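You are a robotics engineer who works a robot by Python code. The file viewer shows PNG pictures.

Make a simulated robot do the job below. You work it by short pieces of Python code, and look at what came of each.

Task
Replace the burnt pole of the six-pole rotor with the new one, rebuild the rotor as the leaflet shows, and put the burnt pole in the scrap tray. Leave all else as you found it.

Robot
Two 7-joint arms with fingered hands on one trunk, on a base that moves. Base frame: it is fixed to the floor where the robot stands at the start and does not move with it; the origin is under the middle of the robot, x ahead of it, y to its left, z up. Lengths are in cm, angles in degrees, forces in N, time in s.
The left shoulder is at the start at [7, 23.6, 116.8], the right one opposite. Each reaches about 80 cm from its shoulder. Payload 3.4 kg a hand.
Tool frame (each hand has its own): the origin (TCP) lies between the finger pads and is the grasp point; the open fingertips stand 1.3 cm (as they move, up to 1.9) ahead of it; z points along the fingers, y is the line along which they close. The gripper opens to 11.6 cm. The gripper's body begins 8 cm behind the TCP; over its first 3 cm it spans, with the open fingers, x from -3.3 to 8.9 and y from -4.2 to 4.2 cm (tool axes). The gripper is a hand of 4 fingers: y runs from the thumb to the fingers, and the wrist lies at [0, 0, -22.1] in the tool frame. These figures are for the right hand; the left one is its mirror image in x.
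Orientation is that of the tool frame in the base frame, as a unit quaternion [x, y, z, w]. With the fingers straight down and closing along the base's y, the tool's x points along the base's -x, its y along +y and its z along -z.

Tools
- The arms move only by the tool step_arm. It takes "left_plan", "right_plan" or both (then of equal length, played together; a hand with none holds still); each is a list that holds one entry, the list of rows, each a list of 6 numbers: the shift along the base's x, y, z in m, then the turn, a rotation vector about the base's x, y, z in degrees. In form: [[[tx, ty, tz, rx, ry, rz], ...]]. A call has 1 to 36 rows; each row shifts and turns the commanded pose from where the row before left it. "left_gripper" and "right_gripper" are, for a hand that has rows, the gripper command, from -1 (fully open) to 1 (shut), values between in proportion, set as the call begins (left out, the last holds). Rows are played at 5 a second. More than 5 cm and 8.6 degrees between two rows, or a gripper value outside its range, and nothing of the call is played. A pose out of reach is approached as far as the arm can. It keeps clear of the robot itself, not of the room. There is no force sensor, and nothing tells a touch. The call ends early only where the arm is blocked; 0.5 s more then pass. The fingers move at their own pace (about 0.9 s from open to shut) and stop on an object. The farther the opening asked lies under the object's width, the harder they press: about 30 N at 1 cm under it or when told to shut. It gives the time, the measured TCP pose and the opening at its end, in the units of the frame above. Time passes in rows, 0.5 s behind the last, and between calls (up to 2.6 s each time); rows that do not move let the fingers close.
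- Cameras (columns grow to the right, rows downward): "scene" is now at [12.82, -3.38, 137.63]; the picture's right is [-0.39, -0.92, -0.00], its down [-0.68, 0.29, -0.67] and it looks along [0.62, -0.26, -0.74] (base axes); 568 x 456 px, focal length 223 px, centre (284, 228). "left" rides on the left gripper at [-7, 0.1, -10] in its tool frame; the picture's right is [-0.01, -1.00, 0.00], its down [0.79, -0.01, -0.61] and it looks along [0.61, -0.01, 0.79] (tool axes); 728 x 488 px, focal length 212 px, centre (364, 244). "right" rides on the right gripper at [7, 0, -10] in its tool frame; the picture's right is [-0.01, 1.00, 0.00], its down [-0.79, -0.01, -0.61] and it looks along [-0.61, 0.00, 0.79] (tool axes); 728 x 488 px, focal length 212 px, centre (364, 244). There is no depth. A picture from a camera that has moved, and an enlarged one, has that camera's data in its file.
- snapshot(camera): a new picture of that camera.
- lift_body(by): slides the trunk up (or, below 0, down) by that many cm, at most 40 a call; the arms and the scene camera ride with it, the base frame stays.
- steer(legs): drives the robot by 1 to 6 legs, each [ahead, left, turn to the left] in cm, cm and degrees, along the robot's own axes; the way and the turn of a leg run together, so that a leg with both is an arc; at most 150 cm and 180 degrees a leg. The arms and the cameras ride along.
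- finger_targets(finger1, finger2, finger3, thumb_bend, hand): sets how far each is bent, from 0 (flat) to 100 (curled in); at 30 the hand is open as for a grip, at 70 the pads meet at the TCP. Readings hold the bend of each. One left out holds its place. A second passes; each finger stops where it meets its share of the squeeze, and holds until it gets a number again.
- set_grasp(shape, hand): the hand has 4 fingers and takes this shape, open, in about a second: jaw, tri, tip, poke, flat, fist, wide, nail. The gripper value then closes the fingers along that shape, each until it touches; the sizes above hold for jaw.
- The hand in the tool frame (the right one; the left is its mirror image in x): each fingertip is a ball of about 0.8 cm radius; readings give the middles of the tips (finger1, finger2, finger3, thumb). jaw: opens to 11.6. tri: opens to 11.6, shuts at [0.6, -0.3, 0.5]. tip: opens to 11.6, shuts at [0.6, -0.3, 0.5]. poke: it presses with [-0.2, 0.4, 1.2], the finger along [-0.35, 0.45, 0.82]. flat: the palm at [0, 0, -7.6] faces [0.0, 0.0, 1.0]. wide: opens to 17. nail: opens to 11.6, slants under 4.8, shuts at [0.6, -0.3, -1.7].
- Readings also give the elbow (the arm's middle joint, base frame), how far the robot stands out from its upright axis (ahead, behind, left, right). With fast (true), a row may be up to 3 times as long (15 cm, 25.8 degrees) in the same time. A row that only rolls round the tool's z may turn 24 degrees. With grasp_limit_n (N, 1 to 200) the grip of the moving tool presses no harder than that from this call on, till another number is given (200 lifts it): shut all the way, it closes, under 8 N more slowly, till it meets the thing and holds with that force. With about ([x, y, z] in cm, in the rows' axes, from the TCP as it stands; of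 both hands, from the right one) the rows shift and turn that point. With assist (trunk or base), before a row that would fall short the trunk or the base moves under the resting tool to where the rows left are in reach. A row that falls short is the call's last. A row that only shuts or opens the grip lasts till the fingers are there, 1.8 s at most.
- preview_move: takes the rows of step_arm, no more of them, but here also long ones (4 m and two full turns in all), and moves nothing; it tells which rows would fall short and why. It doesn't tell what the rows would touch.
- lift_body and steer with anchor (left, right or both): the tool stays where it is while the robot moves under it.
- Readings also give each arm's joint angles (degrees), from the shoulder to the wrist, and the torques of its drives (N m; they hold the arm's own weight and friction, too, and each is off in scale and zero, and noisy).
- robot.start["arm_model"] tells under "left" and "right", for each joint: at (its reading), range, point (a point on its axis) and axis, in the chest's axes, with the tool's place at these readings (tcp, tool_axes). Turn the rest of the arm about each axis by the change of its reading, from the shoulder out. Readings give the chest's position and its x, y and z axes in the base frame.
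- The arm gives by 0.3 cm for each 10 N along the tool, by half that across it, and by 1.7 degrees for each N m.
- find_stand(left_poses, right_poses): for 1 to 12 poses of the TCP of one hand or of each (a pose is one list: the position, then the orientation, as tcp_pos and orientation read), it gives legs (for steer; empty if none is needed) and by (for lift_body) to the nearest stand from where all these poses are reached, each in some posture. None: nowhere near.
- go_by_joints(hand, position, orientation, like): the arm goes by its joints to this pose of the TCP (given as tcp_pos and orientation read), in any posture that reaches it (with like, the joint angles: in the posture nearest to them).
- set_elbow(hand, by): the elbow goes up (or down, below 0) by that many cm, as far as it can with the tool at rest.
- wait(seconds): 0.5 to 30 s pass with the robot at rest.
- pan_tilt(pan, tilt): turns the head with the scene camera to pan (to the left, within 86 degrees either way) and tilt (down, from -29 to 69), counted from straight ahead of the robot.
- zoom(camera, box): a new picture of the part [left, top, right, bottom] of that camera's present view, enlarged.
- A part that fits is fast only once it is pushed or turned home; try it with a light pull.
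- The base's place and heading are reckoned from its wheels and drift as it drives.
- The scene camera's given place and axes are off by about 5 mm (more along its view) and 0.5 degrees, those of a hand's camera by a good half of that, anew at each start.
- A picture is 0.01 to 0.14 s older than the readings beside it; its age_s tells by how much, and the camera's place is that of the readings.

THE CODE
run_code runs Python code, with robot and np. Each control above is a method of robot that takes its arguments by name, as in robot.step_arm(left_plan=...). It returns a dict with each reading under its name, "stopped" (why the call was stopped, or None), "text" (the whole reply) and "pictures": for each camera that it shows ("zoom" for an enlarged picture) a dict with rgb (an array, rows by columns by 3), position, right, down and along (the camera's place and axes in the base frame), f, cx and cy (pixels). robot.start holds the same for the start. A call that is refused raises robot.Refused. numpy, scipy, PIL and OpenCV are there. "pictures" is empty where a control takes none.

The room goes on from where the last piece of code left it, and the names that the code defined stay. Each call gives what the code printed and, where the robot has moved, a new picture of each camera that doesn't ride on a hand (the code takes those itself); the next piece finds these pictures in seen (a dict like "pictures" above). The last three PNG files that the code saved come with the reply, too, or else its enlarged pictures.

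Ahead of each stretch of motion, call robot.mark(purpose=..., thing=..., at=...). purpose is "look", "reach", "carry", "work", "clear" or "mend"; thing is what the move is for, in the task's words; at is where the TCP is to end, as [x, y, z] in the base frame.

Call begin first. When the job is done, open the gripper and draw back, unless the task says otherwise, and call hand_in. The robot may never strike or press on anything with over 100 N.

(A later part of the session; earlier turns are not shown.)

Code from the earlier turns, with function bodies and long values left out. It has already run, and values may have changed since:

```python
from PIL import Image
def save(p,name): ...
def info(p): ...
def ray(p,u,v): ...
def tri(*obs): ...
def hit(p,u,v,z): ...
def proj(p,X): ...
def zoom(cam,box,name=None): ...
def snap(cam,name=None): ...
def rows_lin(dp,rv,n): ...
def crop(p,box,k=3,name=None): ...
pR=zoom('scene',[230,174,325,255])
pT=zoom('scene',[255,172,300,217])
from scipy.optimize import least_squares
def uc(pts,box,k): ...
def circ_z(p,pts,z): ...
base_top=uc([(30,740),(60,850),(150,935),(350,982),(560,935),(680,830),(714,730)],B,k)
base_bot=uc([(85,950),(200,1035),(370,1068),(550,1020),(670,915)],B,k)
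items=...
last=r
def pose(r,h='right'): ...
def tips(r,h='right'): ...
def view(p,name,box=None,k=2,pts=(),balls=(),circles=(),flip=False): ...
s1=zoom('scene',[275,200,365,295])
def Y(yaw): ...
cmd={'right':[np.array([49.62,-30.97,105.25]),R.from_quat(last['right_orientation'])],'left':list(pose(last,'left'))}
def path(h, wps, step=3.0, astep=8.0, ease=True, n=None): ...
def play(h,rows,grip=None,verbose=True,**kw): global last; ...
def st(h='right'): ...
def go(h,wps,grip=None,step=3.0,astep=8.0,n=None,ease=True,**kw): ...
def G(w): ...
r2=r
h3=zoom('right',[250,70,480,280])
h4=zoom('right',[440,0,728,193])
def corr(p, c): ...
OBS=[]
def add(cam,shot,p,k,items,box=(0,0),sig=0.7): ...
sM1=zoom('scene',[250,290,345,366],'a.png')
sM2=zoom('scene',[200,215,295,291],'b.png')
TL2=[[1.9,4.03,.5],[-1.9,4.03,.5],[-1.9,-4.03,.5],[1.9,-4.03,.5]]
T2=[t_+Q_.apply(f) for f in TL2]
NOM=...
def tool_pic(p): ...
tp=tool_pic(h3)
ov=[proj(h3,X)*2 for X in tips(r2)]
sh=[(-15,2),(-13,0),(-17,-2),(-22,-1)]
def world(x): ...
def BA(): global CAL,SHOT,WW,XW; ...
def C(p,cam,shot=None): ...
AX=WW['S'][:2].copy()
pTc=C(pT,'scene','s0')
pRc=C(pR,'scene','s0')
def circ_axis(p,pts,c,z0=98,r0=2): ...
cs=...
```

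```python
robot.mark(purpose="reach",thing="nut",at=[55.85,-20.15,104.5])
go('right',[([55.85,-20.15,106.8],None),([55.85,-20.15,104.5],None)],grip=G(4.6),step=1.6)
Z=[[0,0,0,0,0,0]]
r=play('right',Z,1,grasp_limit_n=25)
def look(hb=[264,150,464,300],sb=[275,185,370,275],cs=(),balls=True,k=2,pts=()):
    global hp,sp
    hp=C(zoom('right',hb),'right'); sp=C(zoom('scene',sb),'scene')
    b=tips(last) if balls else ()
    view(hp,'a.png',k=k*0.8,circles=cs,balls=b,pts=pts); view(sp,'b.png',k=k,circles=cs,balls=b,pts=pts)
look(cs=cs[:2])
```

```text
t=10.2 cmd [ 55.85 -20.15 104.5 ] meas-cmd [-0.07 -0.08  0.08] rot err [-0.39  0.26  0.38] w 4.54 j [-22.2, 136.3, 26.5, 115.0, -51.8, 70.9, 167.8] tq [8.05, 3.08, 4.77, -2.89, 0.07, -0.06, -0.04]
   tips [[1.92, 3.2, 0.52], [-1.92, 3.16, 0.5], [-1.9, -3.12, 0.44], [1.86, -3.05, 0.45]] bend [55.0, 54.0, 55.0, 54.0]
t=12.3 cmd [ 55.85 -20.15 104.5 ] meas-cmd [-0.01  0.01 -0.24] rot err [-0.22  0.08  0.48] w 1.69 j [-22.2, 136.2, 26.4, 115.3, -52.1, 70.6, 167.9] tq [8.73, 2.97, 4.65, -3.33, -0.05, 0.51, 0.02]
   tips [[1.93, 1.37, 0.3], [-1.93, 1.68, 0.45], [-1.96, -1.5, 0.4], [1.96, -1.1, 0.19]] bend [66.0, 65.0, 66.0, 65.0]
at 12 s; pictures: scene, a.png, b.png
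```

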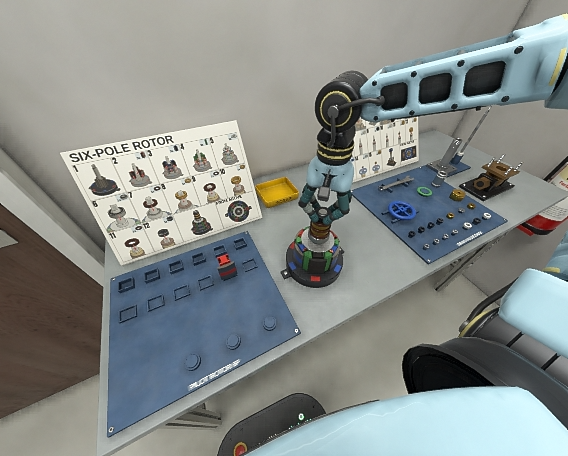

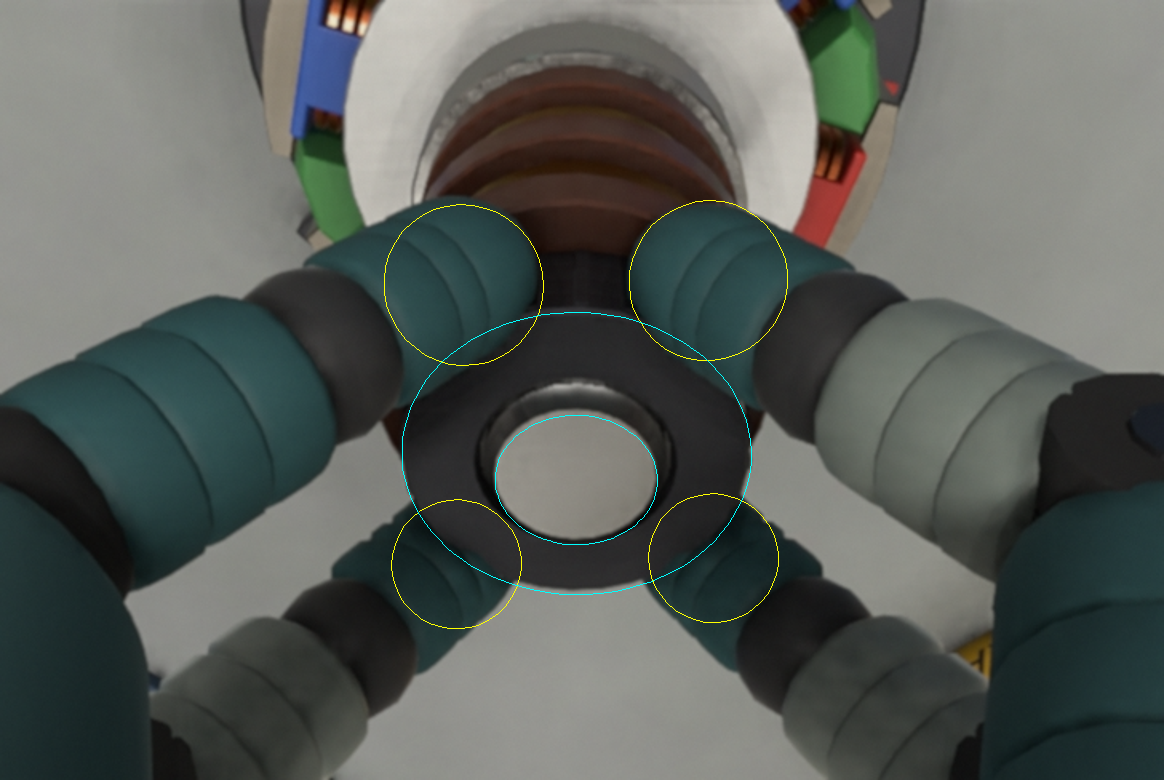

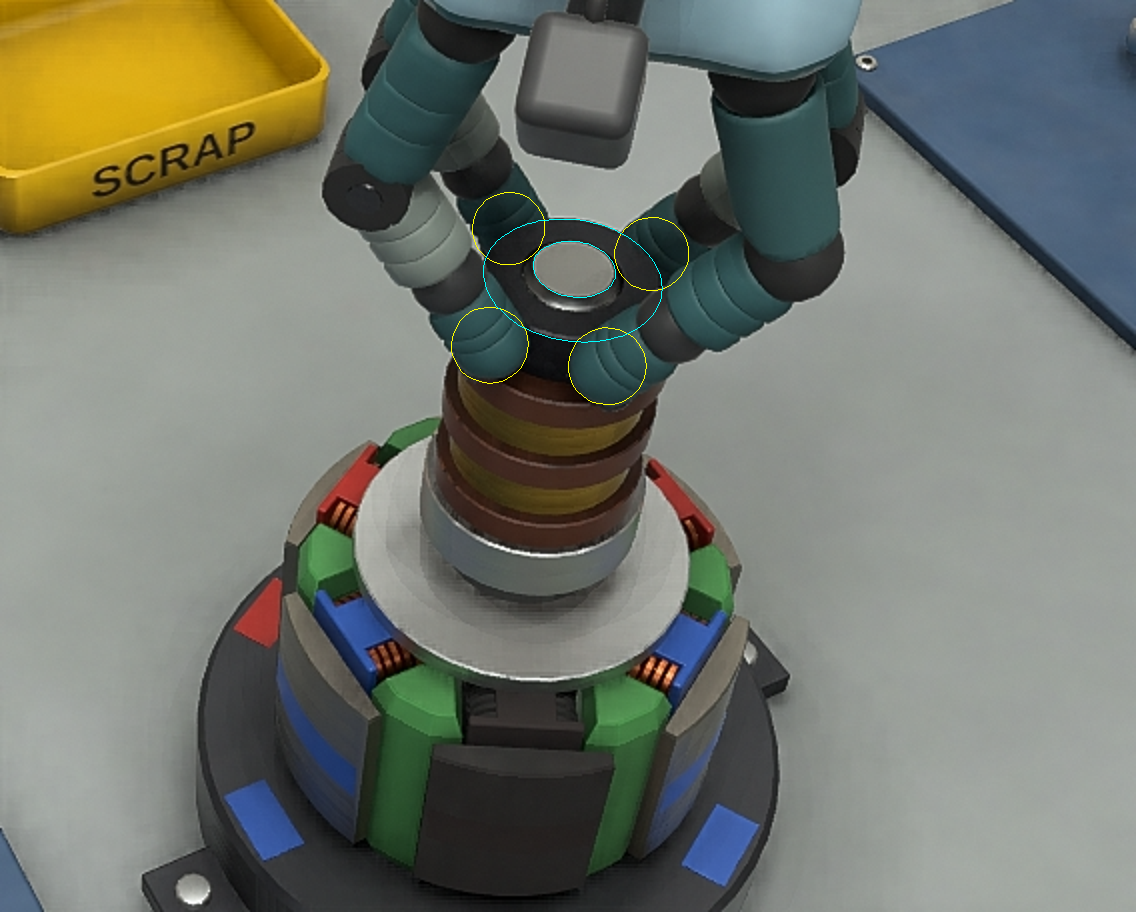

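```python
def roll_rows(total,dz=0,mx=23.0,start=(7,14)):
    s=np.sign(total);a=list(start);rest=abs(total)-sum(start)-12
    n=int(np.ceil(rest/mx));a+= [rest/n]*n+[12]
    return [[0,0,float(dz/100*x/abs(total)),0,0,float(s*x)] for x in a]
robot.mark(purpose="work",thing="nut",at=[55.85,-20.15,104.65])
rows=roll_rows(330,0.15)
r=play('right',rows,None,fast=True)
look(cs=cs[:2])
```

```text
t=16.3 cmd [ 55.85 -20.15 104.65] meas-cmd [ 0.16  0.07 -0.13] rot err [-0.38 -0.15  0.11] w 1.65 j [-48.7, 118.8, 61.2, 115.3, -70.0, 89.8, -151.2] tq [8.87, 2.24, 6.76, -1.98, 0.36, 0.96, -0.13]
   tips [[1.93, 1.37, 0.3], [-1.89, 1.46, 0.4], [-1.89, -1.33, 0.4], [2.14, -0.95, 0.17]] bend [67.0, 66.0, 66.0, 66.0]
at 16 s; pictures: scene, a.png, b.png
```

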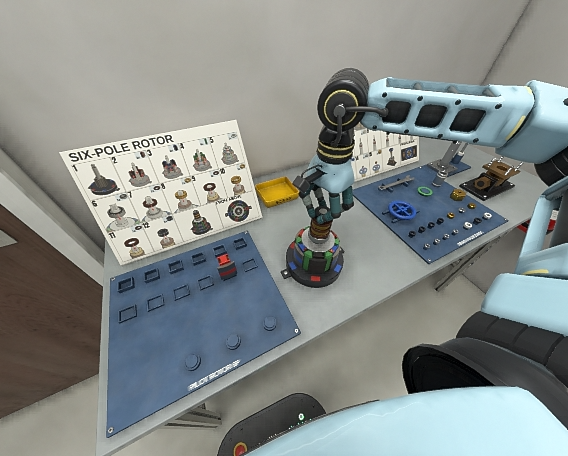

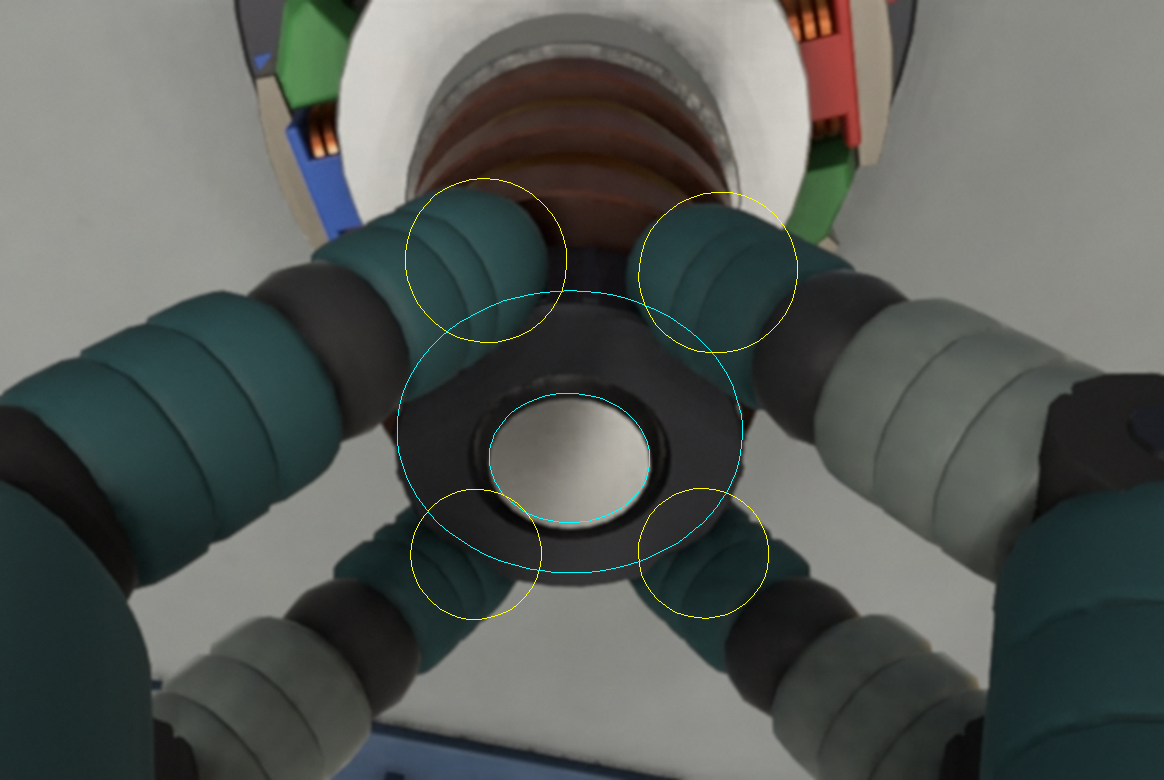

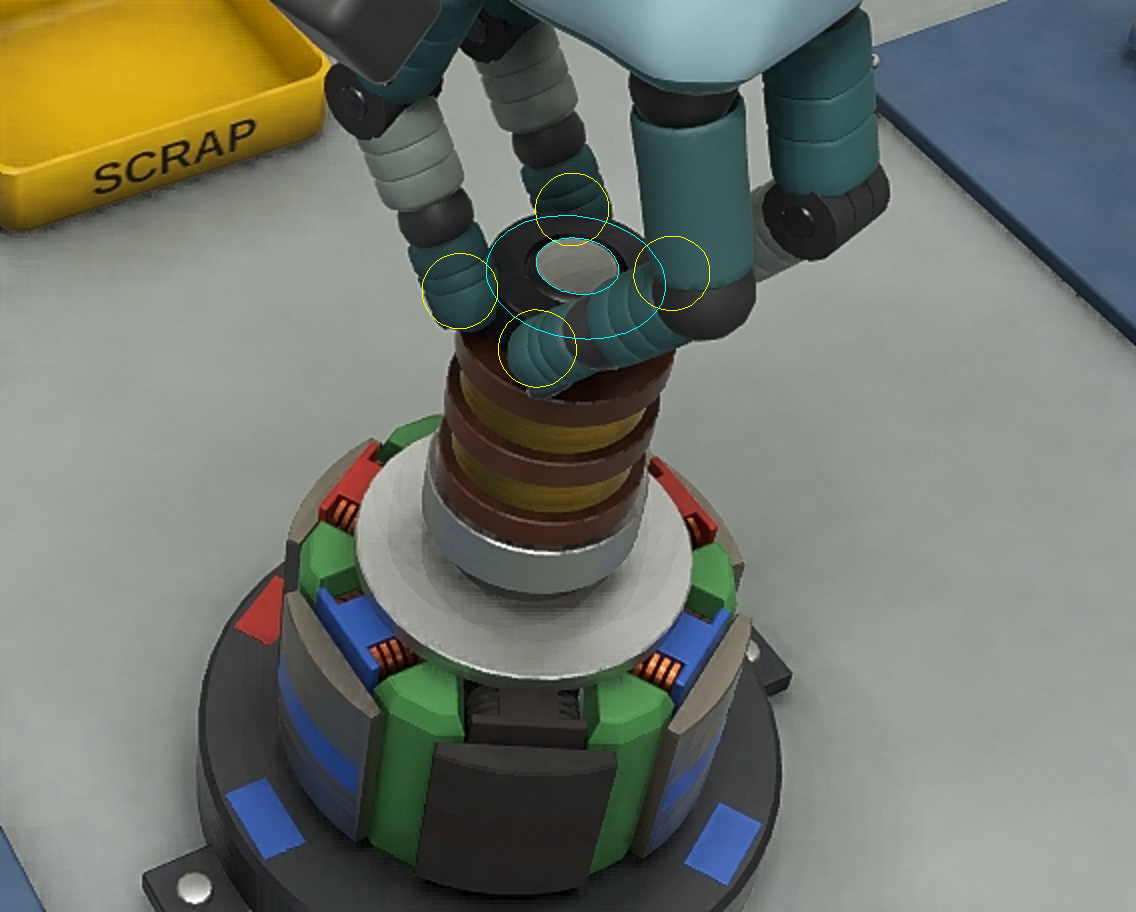

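```python
nutrise=0.185
def back_and_grip(z,ang,w=3.9):
    dz=z-cmd['right'][0][2]
    play('right',Z+roll_rows(ang,dz,mx=25,start=(12,)),G(w),fast=True,verbose=False)
def stroke(ang,dz,lim=22):
    play('right',Z+roll_rows(ang,dz),1,fast=True,grasp_limit_n=lim)
robot.mark(purpose="work",thing="nut",at=[55.85,-20.15,105.0])
back_and_grip(104.55+nutrise,-330); st()
look(cs=[cs[0],(*AX,104.5+nutrise,1.88)])
Image.open('b.png').save('c.png')
stroke(335,0.3); nutrise+=0.186
look(cs=[cs[0],(*AX,104.5+nutrise,1.88)])
```

```text
t=20.8 cmd [ 55.85 -20.15 104.74] meas-cmd [-0.08 -0.03  0.04] rot err [-0.18  0.19  0.12] w 3.95 j [-22.7, 135.3, 27.7, 114.9, -52.7, 72.0, 168.6] tq [8.26, 3.4, 5.13, -3.03, 0.05, -0.01, -0.01]
   tips [[1.9, 2.75, 0.43], [-1.89, 2.79, 0.52], [-1.84, -2.67, 0.39], [1.92, -2.77, 0.52]] bend [56.0, 56.0, 57.0, 57.0]
t=26.1 cmd [ 55.85 -20.15 105.04] meas-cmd [ 0.18 -0.03 -0.28] rot err [-0.16 -0.04  0.32] w 1.27 j [-48.5, 118.8, 61.2, 115.2, -69.6, 89.8, -156.3] tq [11.21, 2.61, 7.81, -2.98, -0.34, 0.74, -0.1]
   tips [[1.92, 1.27, 0.33], [-1.82, 1.61, 0.5], [-1.92, -1.57, 0.42], [2.04, -0.75, 0.19]] bend [67.0, 65.0, 65.0, 68.0]
at 26 s; pictures: scene, c.png, a.png, b.png
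```

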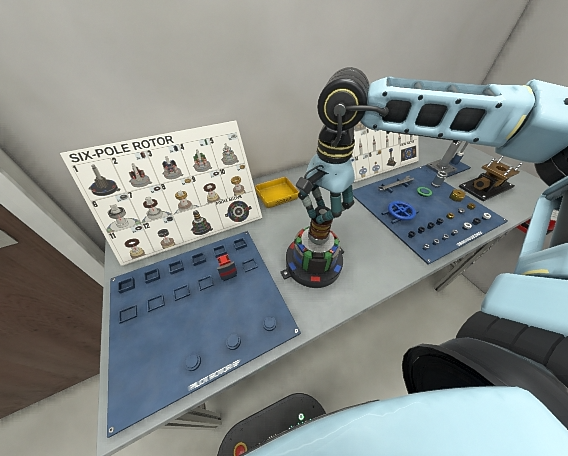

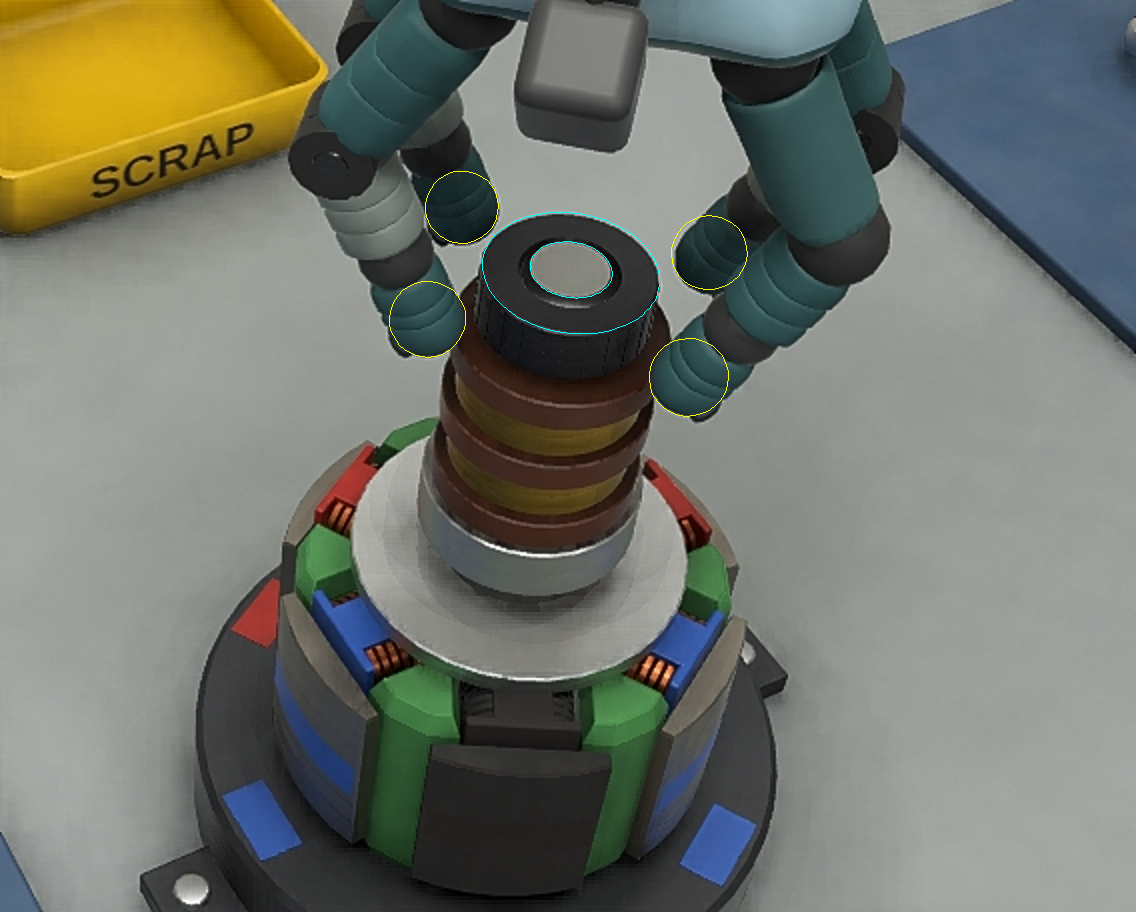

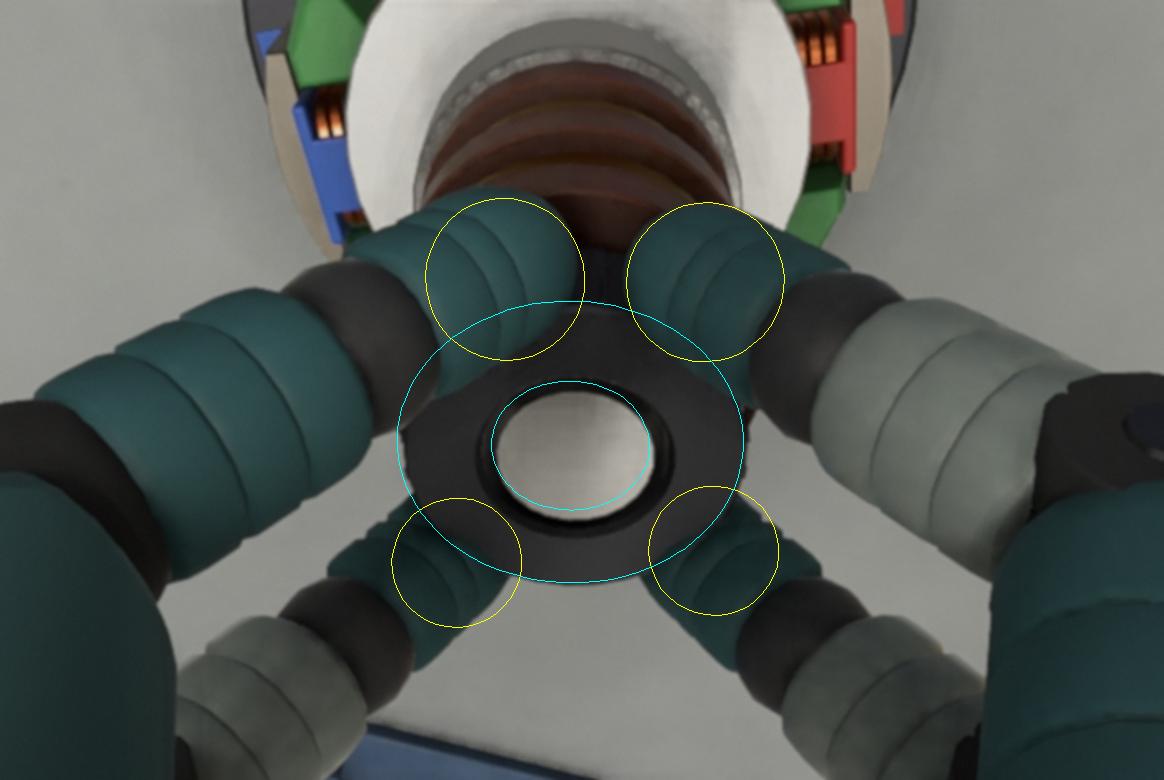

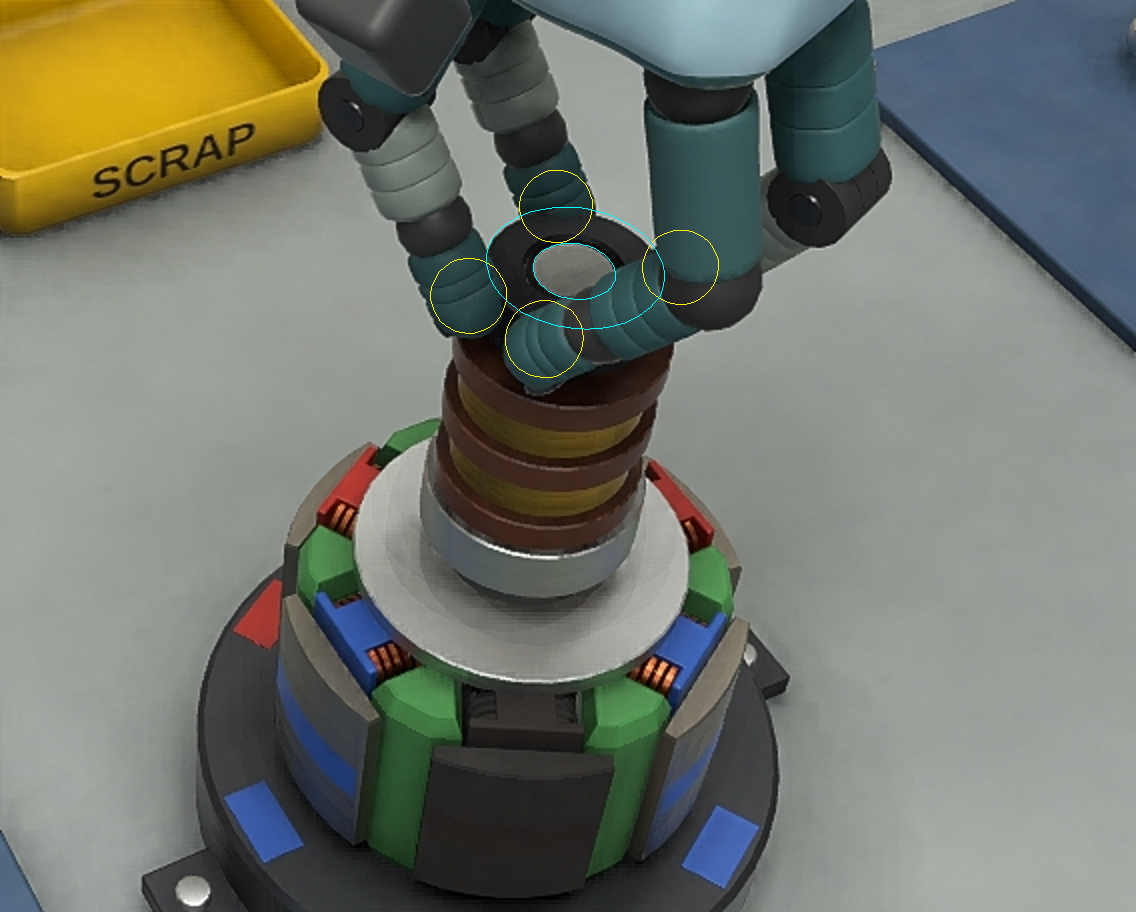

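```python
back_and_grip(104.5+nutrise,-335); st()
sp=C(zoom('scene',[300,198,345,243]),'scene'); view(sp,'a.png',k=1.8,circles=[cs[0],(*AX,104.5+nutrise,1.88),(*AX,103.05,2.4)])
hp=C(zoom('right',[304,180,424,270]),'right'); view(hp,'b.png',k=1.5,circles=[cs[0],(*AX,104.5+nutrise,1.88),(*AX,103.05,2.4)])
```

```text
t=30.6 cmd [ 55.85 -20.15 104.87] meas-cmd [-0.11 -0.06  0.09] rot err [-0.07  0.15  0.27] w 3.92 j [-22.2, 135.7, 27.4, 114.6, -51.9, 72.0, 168.0] tq [8.05, 3.85, 4.9, -3.18, 0.11, -0.01, 0.0]
   tips [[1.95, 2.76, 0.5], [-1.88, 2.79, 0.54], [-1.88, -2.79, 0.51], [1.82, -2.86, 0.52]] bend [56.0, 57.0, 56.0, 56.0]
at 31 s; pictures: scene, a.png, b.png
```

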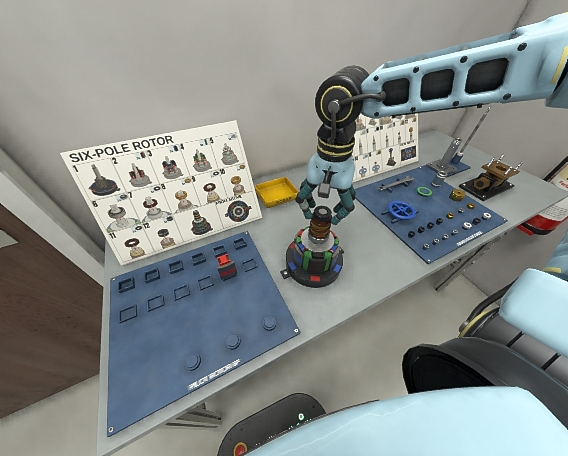

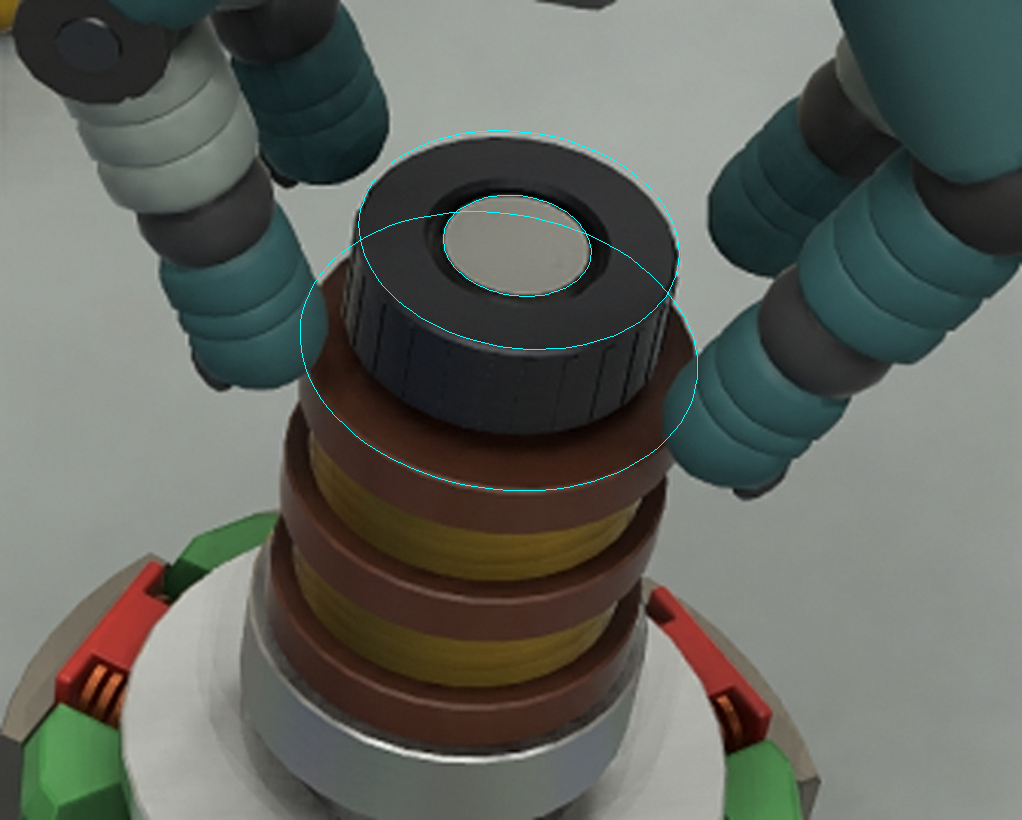

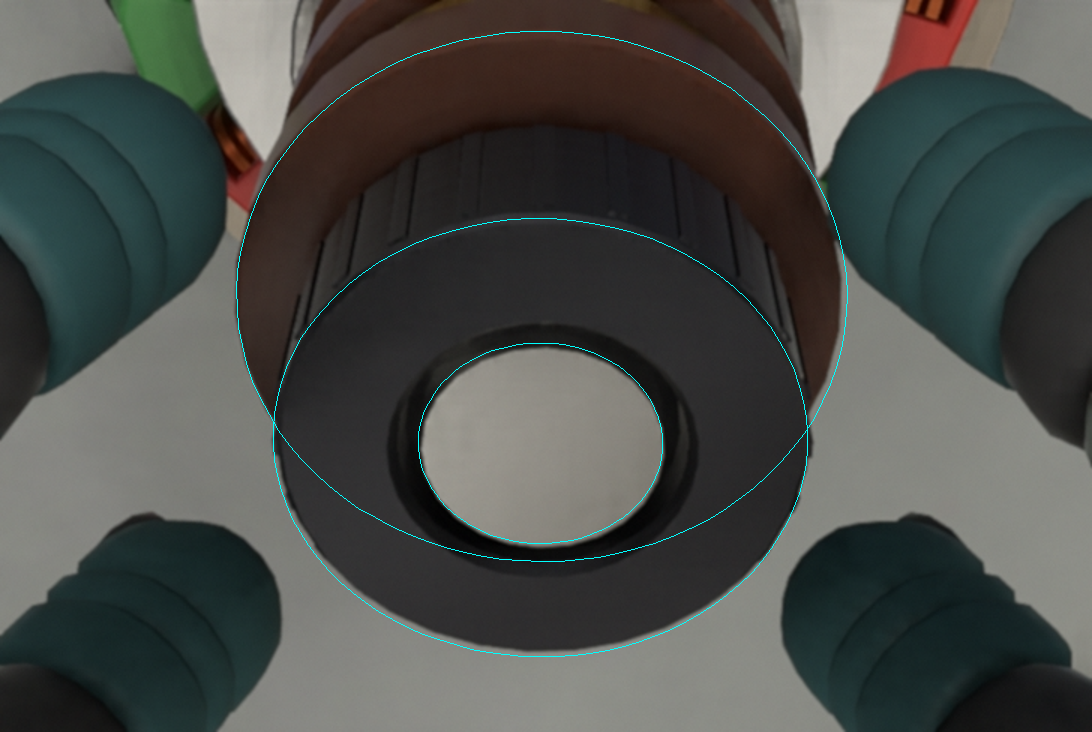

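```python
def nut_h(show=None):
    p=C(zoom('right',[304,180,424,270]),'right'); g=np.asarray(p['rgb']).astype(float).mean(2)
    t,Q=pose(last); ex=cmd['right'][1].apply([1,0,0]); ex[2]=0; ex/=np.linalg.norm(ex)
    u=int(proj(p,[*AX,105])[0]); col=g[:,u-6:u+7].mean(1)
    v=len(col)-1
    while col[v]>90 and v>0: v-=1
    vn=v+0.5
    v-=8
    while col[v]<85 and v>100: v-=1
    vs=v+0.5
    def zz(v,r_):
        o,d=ray(p,u,v); s=(-r_-(o[:2]-AX)@ex[:2])/(d[:2]@ex[:2]); return o[2]+s*d[2]
    if show: view(p,show,k=1)
    return round(zz(vn,1.88),2),round(zz(vs,0.87),2)
print(nut_h())
nutrise=0.30
def cycle(first=False):
    global nutrise
    if not first: back_and_grip(104.45+nutrise,-338)
    stroke(338,0.3,lim=12); nutrise+=0.141
    zn,zs=nut_h('a.png'); print('   expected',round(104.5+nutrise,2),'nut',zn,'shaft',zs,'->',round(zn-zs+104.74,2))
robot.mark(purpose="work",thing="nut",at=[55.85,-20.15,105.3])
cycle(True);cycle()
```

```text
(np.float64(104.8), np.float64(104.78))
t=35.9 cmd [ 55.85 -20.15 105.17] meas-cmd [ 0.01 -0.01 -0.15] rot err [-0.2   0.12  0.51] w 1.68 j [-49.6, 118.6, 62.6, 115.0, -69.8, 90.6, -159.5] tq [9.35, 2.61, 6.94, -2.81, -0.12, 0.61, -0.08]
   tips [[1.93, 1.47, 0.39], [-1.86, 1.63, 0.38], [-1.87, -1.46, 0.49], [1.84, -1.32, 0.32]] bend [65.0, 64.0, 65.0, 65.0]
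   expected 104.94 nut 104.85 shaft 104.68 -> 104.91
t=45.9 cmd [ 55.85 -20.15 105.19] meas-cmd [-0.12  0.09 -0.05] rot err [-0.14  0.22  0.82] w 1.58 j [-48.3, 119.0, 61.2, 114.9, -69.3, 90.2, -159.8] tq [9.58, 2.27, 6.79, -2.56, -0.12, 0.65, -0.1]
   tips [[1.88, 1.44, 0.4], [-1.92, 1.62, 0.38], [-1.89, -1.56, 0.6], [1.95, -1.25, 0.38]] bend [66.0, 64.0, 65.0, 65.0]
   expected 105.08 nut 104.97 shaft 104.67 -> 105.04
at 46 s; pictures: scene, a.png
```

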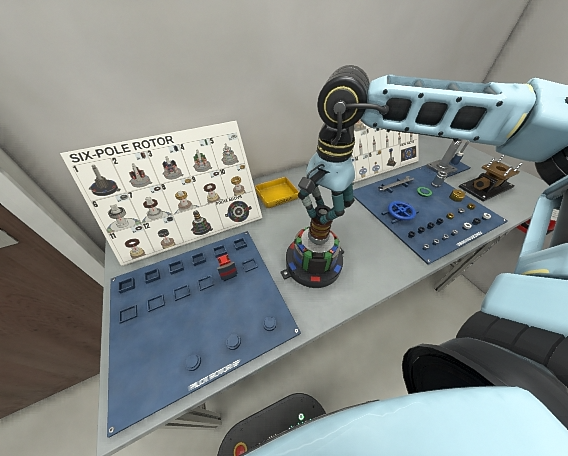

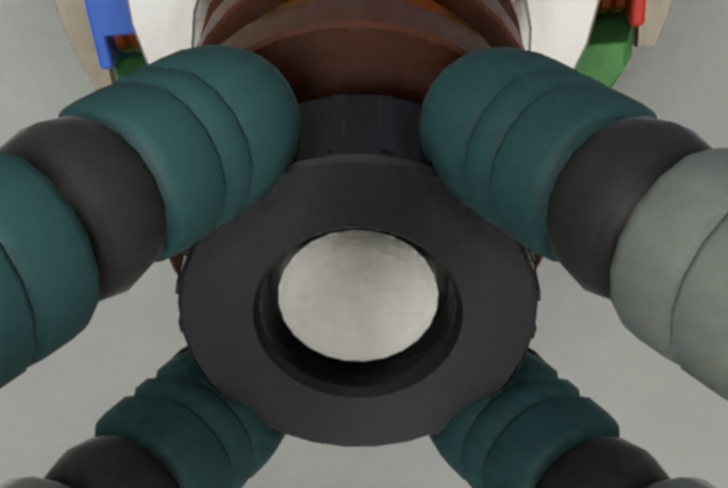

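```python
prev=105.04
def cycle():
    global nutrise,prev
    back_and_grip(104.42+nutrise,-338)
    play('right',Z+roll_rows(338,0.33),1,fast=True,grasp_limit_n=12,verbose=False); nutrise+=0.141
    zn,zs=nut_h('a.png'); h=round(zn-zs+104.74,2); d=h-prev; prev=h
    print('expected',round(104.5+nutrise,2),'nut',zn,'shaft',zs,'->',h,'step',round(d,2),'dz',round(last['right_tcp_pos'][2]-cmd['right'][0][2],2),last['right_joint torques'],last['right_gripper_width'])
    return d
robot.mark(purpose="work",thing="nut",at=[55.85,-20.15,105.8])
for i in range(4):
    d=cycle()
    if d>0.21 or d<0.06 or last['stopped']: break
```

```text
expected 105.22 nut 105.61 shaft 104.83 -> 105.52 step 0.48 dz 0.22 [7.92, 2.56, 6.08, -1.98, 0.13, 0.31, -0.08] 1.58
at 55 s; pictures: scene, a.png
```

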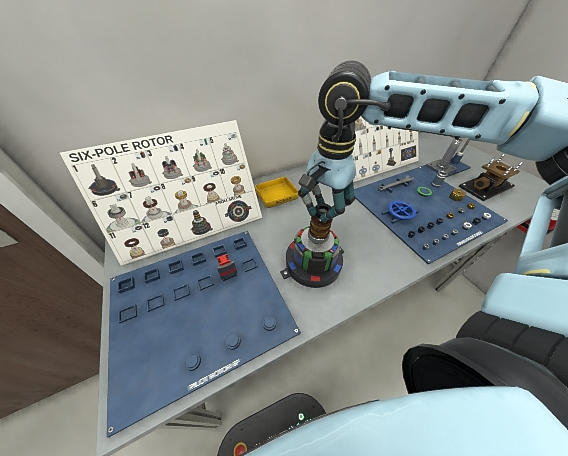

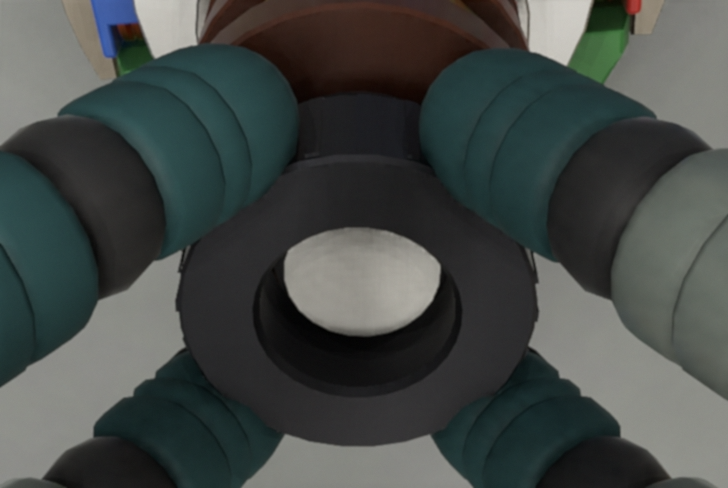

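```python
sMc=C(sM2,'scene','s3');h4c=C(h4,'right','h3')
NP=[]
for a,b in [((271,332),(227,299)),((346,303),(117,398)),((321,260),(163,472)),((248,285),(266,385))]:
    x=tri((sMc,*a),(h4c,b[0]/1.6,b[1]/1.6));print('pole nest',x);NP.append(x[0])
def z_below(p,u,v,X):
    o,d=ray(p,u,v);s=((X[:2]-o[:2])@d[:2])/(d[:2]@d[:2]);return round(o[2]+s*d[2],2)
print('mat',z_below(sMc,272.5,341.5,NP[0]),z_below(sMc,345.5,313,NP[1]))
for a,b in [((218,195),(327,519)),((281,172),(231,589)),((260,134),(268,651)),((196,156),(358,586))]:
    x=tri((sMc,*a),(h4c,b[0]/1.6,b[1]/1.6));print('wedge nest',x);NP.append(x[0])
print('mat',z_below(sMc,218.5,211,NP[4]),z_below(sMc,281,188,NP[5]))
robot.mark(purpose="carry",thing="nut",at=[52,12,86.9])
r=go('right',[(cmd['right'][0]+[0,0,2.6],None)],step=0.9)
look(k=1.2)
```

```text
pole nest (array([59.72, -1.8 , 86.73]), array([0.08, 0.08]))
pole nest (array([59.96, -5.34, 86.61]), array([0.05, 0.05]))
pole nest (array([62.91, -5.01, 86.36]), array([0.05, 0.05]))
pole nest (array([62.71, -1.55, 86.48]), array([0.05, 0.05]))
mat 86.07 85.88
wedge nest (array([67.43, -1.58, 87.48]), array([0.07, 0.07]))
wedge nest (array([67.66, -4.75, 87.37]), array([0.1, 0.1]))
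wedge nest (array([70.64, -4.47, 87.2 ]), array([0.02, 0.02]))
wedge nest (array([70.53, -1.23, 87.08]), array([0.04, 0.04]))
mat 86.38 86.29
t=57.0 cmd [ 55.85 -20.15 107.93] meas-cmd [-0.1  -0.11  0.11] rot err [-0.22 -0.14  0.66] w 1.63 j [-45.7, 120.0, 63.1, 112.5, -66.2, 93.8, -160.6] tq [8.72, 3.52, 6.17, -2.37, 0.07, 0.01, -0.02]
   tips [[1.94, 1.38, 0.28], [-1.89, 1.55, 0.47], [-1.87, -1.62, 0.55], [1.92, -1.2, 0.27]] bend [66.0, 64.0, 65.0, 65.0]
at 57 s; pictures: scene, a.png, b.png
```

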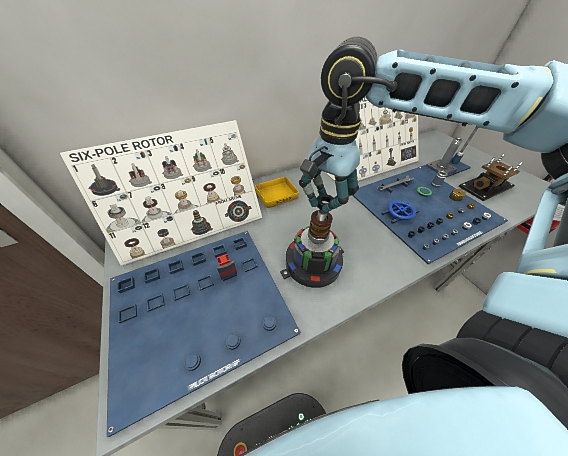

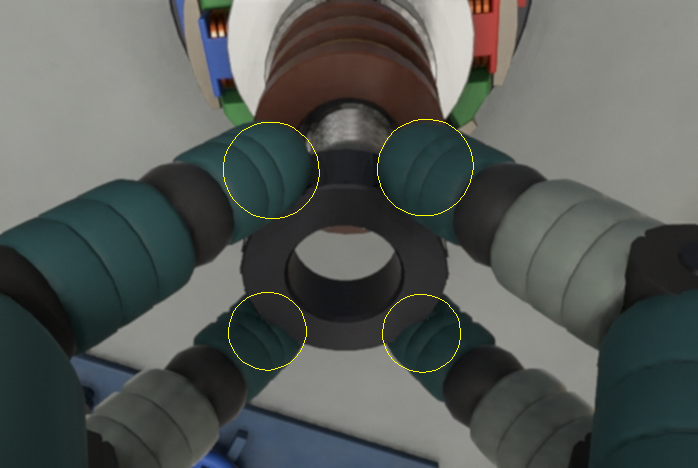

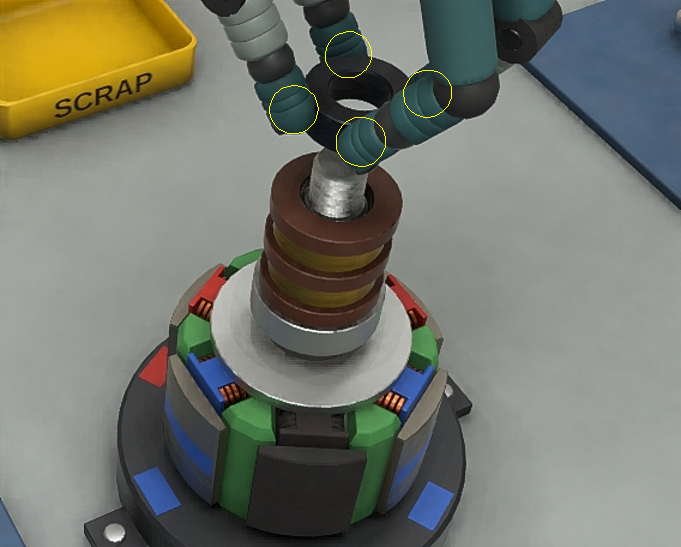

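```python
robot.mark(purpose="carry",thing="nut",at=[53,-3,87.2])
r=go('right',[([55,-13,107.5],None),([53.3,-4.5,98],None),([53,-3,89.5],None)],step=3.5)
h5=snap('right'); s5=snap('scene')
view(h5,'a.png',k=1.5); 
sM5=zoom('scene',[215,255,310,345]); view(sM5,'b.png',k=1.8)
```

```text
t=59.5 cmd [53.  -3.  89.5] meas-cmd [-0.06 -0.59  4.56] rot err [-0.16 -0.04  0.66] w 1.65 j [-65.9, 146.8, 64.5, 117.6, -77.0, 70.9, -130.9] tq [9.87, -1.12, 6.05, -1.49, 0.02, -0.06, -0.08]
   tips [[1.86, 1.4, 0.4], [-1.89, 1.55, 0.47], [-1.87, -1.62, 0.55], [1.92, -1.2, 0.27]] bend [66.0, 64.0, 65.0, 65.0]
at 59 s; pictures: scene, a.png, b.png
```

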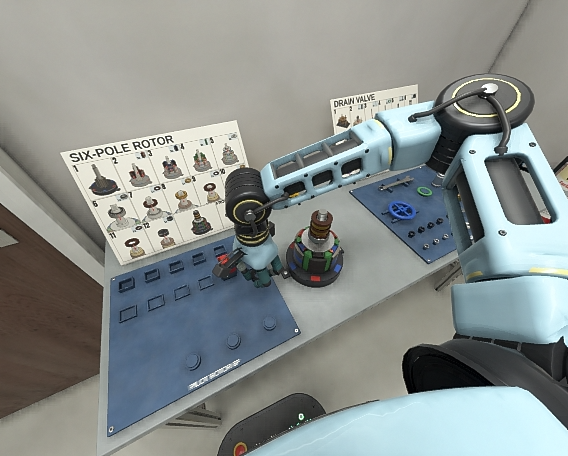

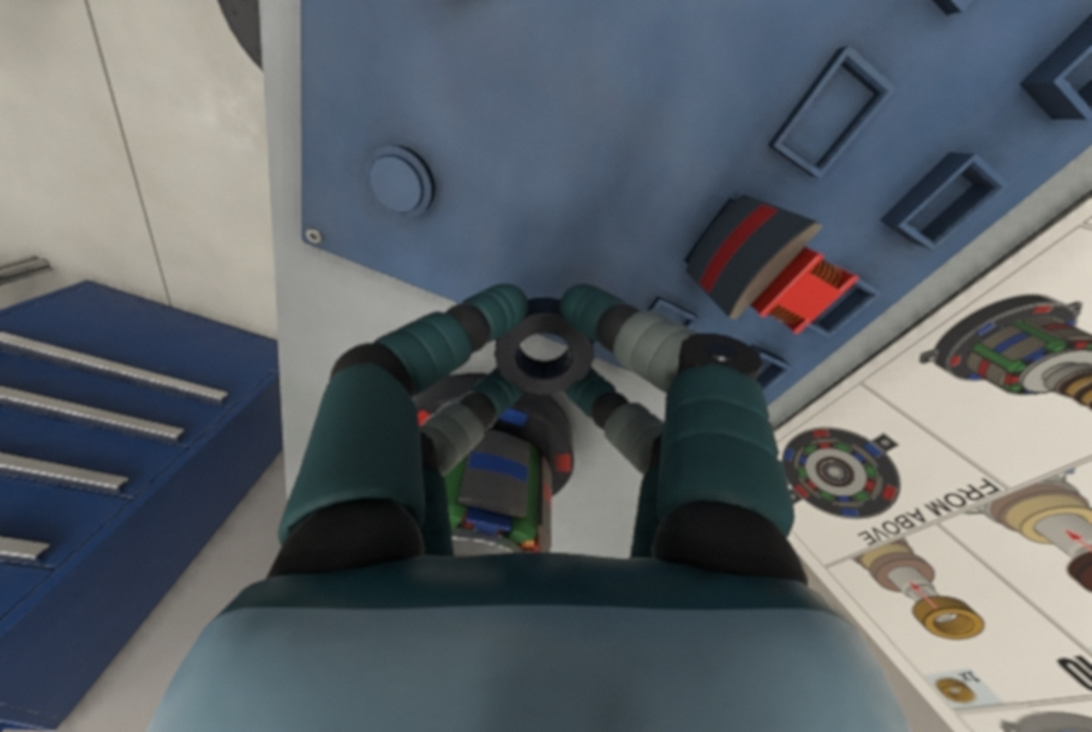

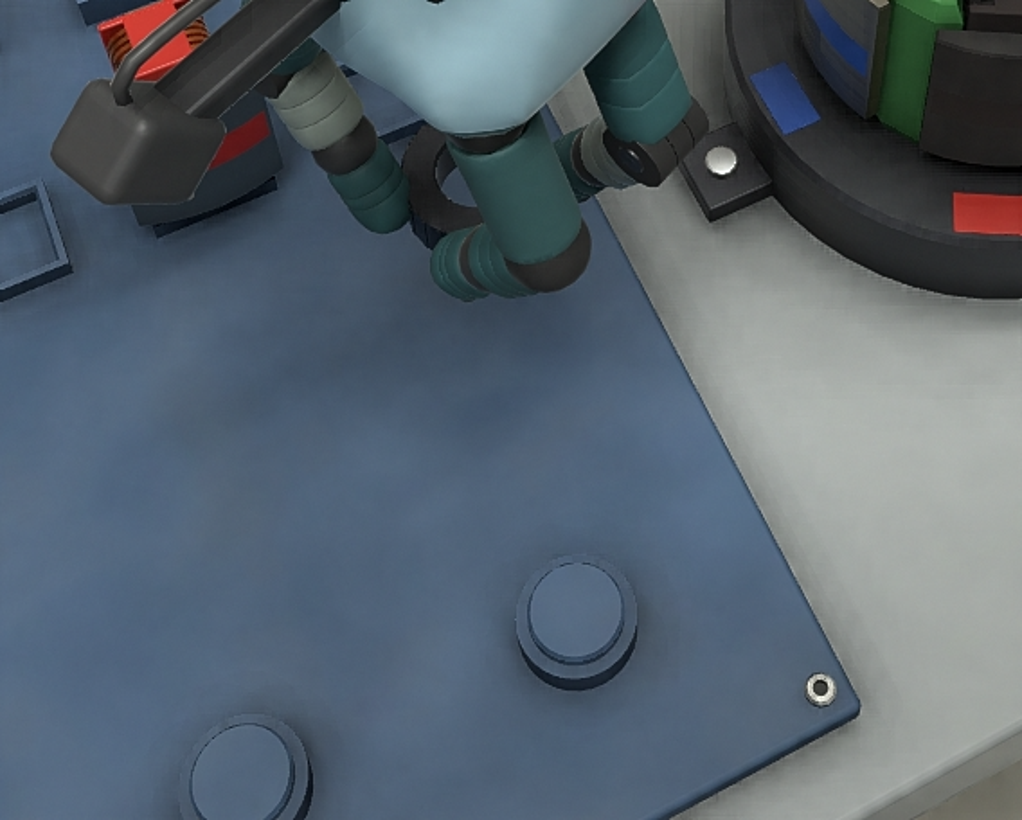

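```python
print(last['text'])
for rows in ([[0,0,-0.01,0,0,0]]*4, [[0,0,-0.01,0,0,-8]]*7):
    print(robot.preview_move(right_plan=[rows])['text'])
print(robot.preview_move(right_plan=[[[0,0,0,0,0,0]]])['text'])
```

```text
time: 59.5
left_tcp_pos: [47.23, 41.28, 106.52]
left_orientation: [0.865, -0.501, -0.002, 0.0]
left_gripper_width: 11.59
left_shape: jaw
left_bend: [30.0, 30.0, 30.0, 30.0]
left_fingertips: [[-1.84, 6.61, 0.49], [1.91, 6.58, 0.48], [1.82, -6.59, 0.56], [-1.91, -6.62, 0.49]]
left_joint angles: [100.5, 92.2, -76.2, 126.9, -75.1, 109.6, 67.1]
left_joint torques: [3.7, -1.58, 4.46, -2.09, 0.09, 0.08, -0.01]
left_elbow: [22.87, 56.15, 117.77]
right_tcp_pos: [52.94, -3.59, 94.06]
right_orientation: [0.51, 0.86, -0.001, 0.001]
right_gripper_width: 1.65
right_shape: jaw
right_bend: [66.0, 64.0, 65.0, 65.0]
right_fingertips: [[1.86, 1.4, 0.4], [-1.89, 1.55, 0.47], [-1.87, -1.62, 0.55], [1.92, -1.2, 0.27]]
right_joint angles: [-65.9, 146.8, 64.5, 117.6, -77.0, 70.9, -130.9]
right_joint torques: [9.87, -1.12, 6.05, -1.49, 0.02, -0.06, -0.08]
right_elbow: [43.73, -31.01, 125.53]
right hand out of reach, approached as far as the arm can: row 9 (row 9: joint 1, 2 at its end (1 is at the shoulder); short by 2.4 cm and 0.0 degrees)
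right joints allow a turn about the tool's z of: [300.0, -40.0]
trunk travel left (down, up): [-67.7, 26.3]
robot x, y, heading: [13.73, 5.02, -0.2]
stands out: [45.1, 26.3, 57.6, 43.3]
chest position: [14.36, 5.15, 116.99]
chest axes: [[1.0, -0.0015, -0.0021], [0.0015, 1.0, -0.001], [0.0021, 0.001, 1.0]]
head pan, tilt: [-23.0, 47.6]
right hand would fall short: row 2, 4 (row 2: joint 1, 2 at its end (1 is at the shoulder); short by 1.1 cm and 0.0 degrees; another posture of the arm reaches the last pose; with assist the robot looks for a place from which the rows are in reach)
right fingertips at the last pose, as now bent (base frame): [[53.3, -1.3, 89.8], [55.3, -4.5, 89.8], [52.5, -6.1, 89.7], [50.9, -2.6, 89.9]]
right hand would fall short: row 2, 4, 6, 7 (row 2: joint 1, 2 at its end (1 is at the shoulder); short by 1.1 cm and 8.0 degrees; another posture of the arm reaches the last pose; with assist the robot looks for a place from which the rows are in reach)
right fingertips at the last pose, as now bent (base frame): [[55.1, -2.6, 86.8], [53.5, -6.1, 86.8], [50.7, -4.6, 86.7], [52.7, -1.4, 86.9]]
every row is in reach
right fingertips at the last pose, as now bent (base frame): [[53.3, -1.3, 93.8], [55.3, -4.5, 93.8], [52.5, -6.1, 93.7], [50.9, -2.6, 93.9]]
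at 59 s; pictures: scene
```

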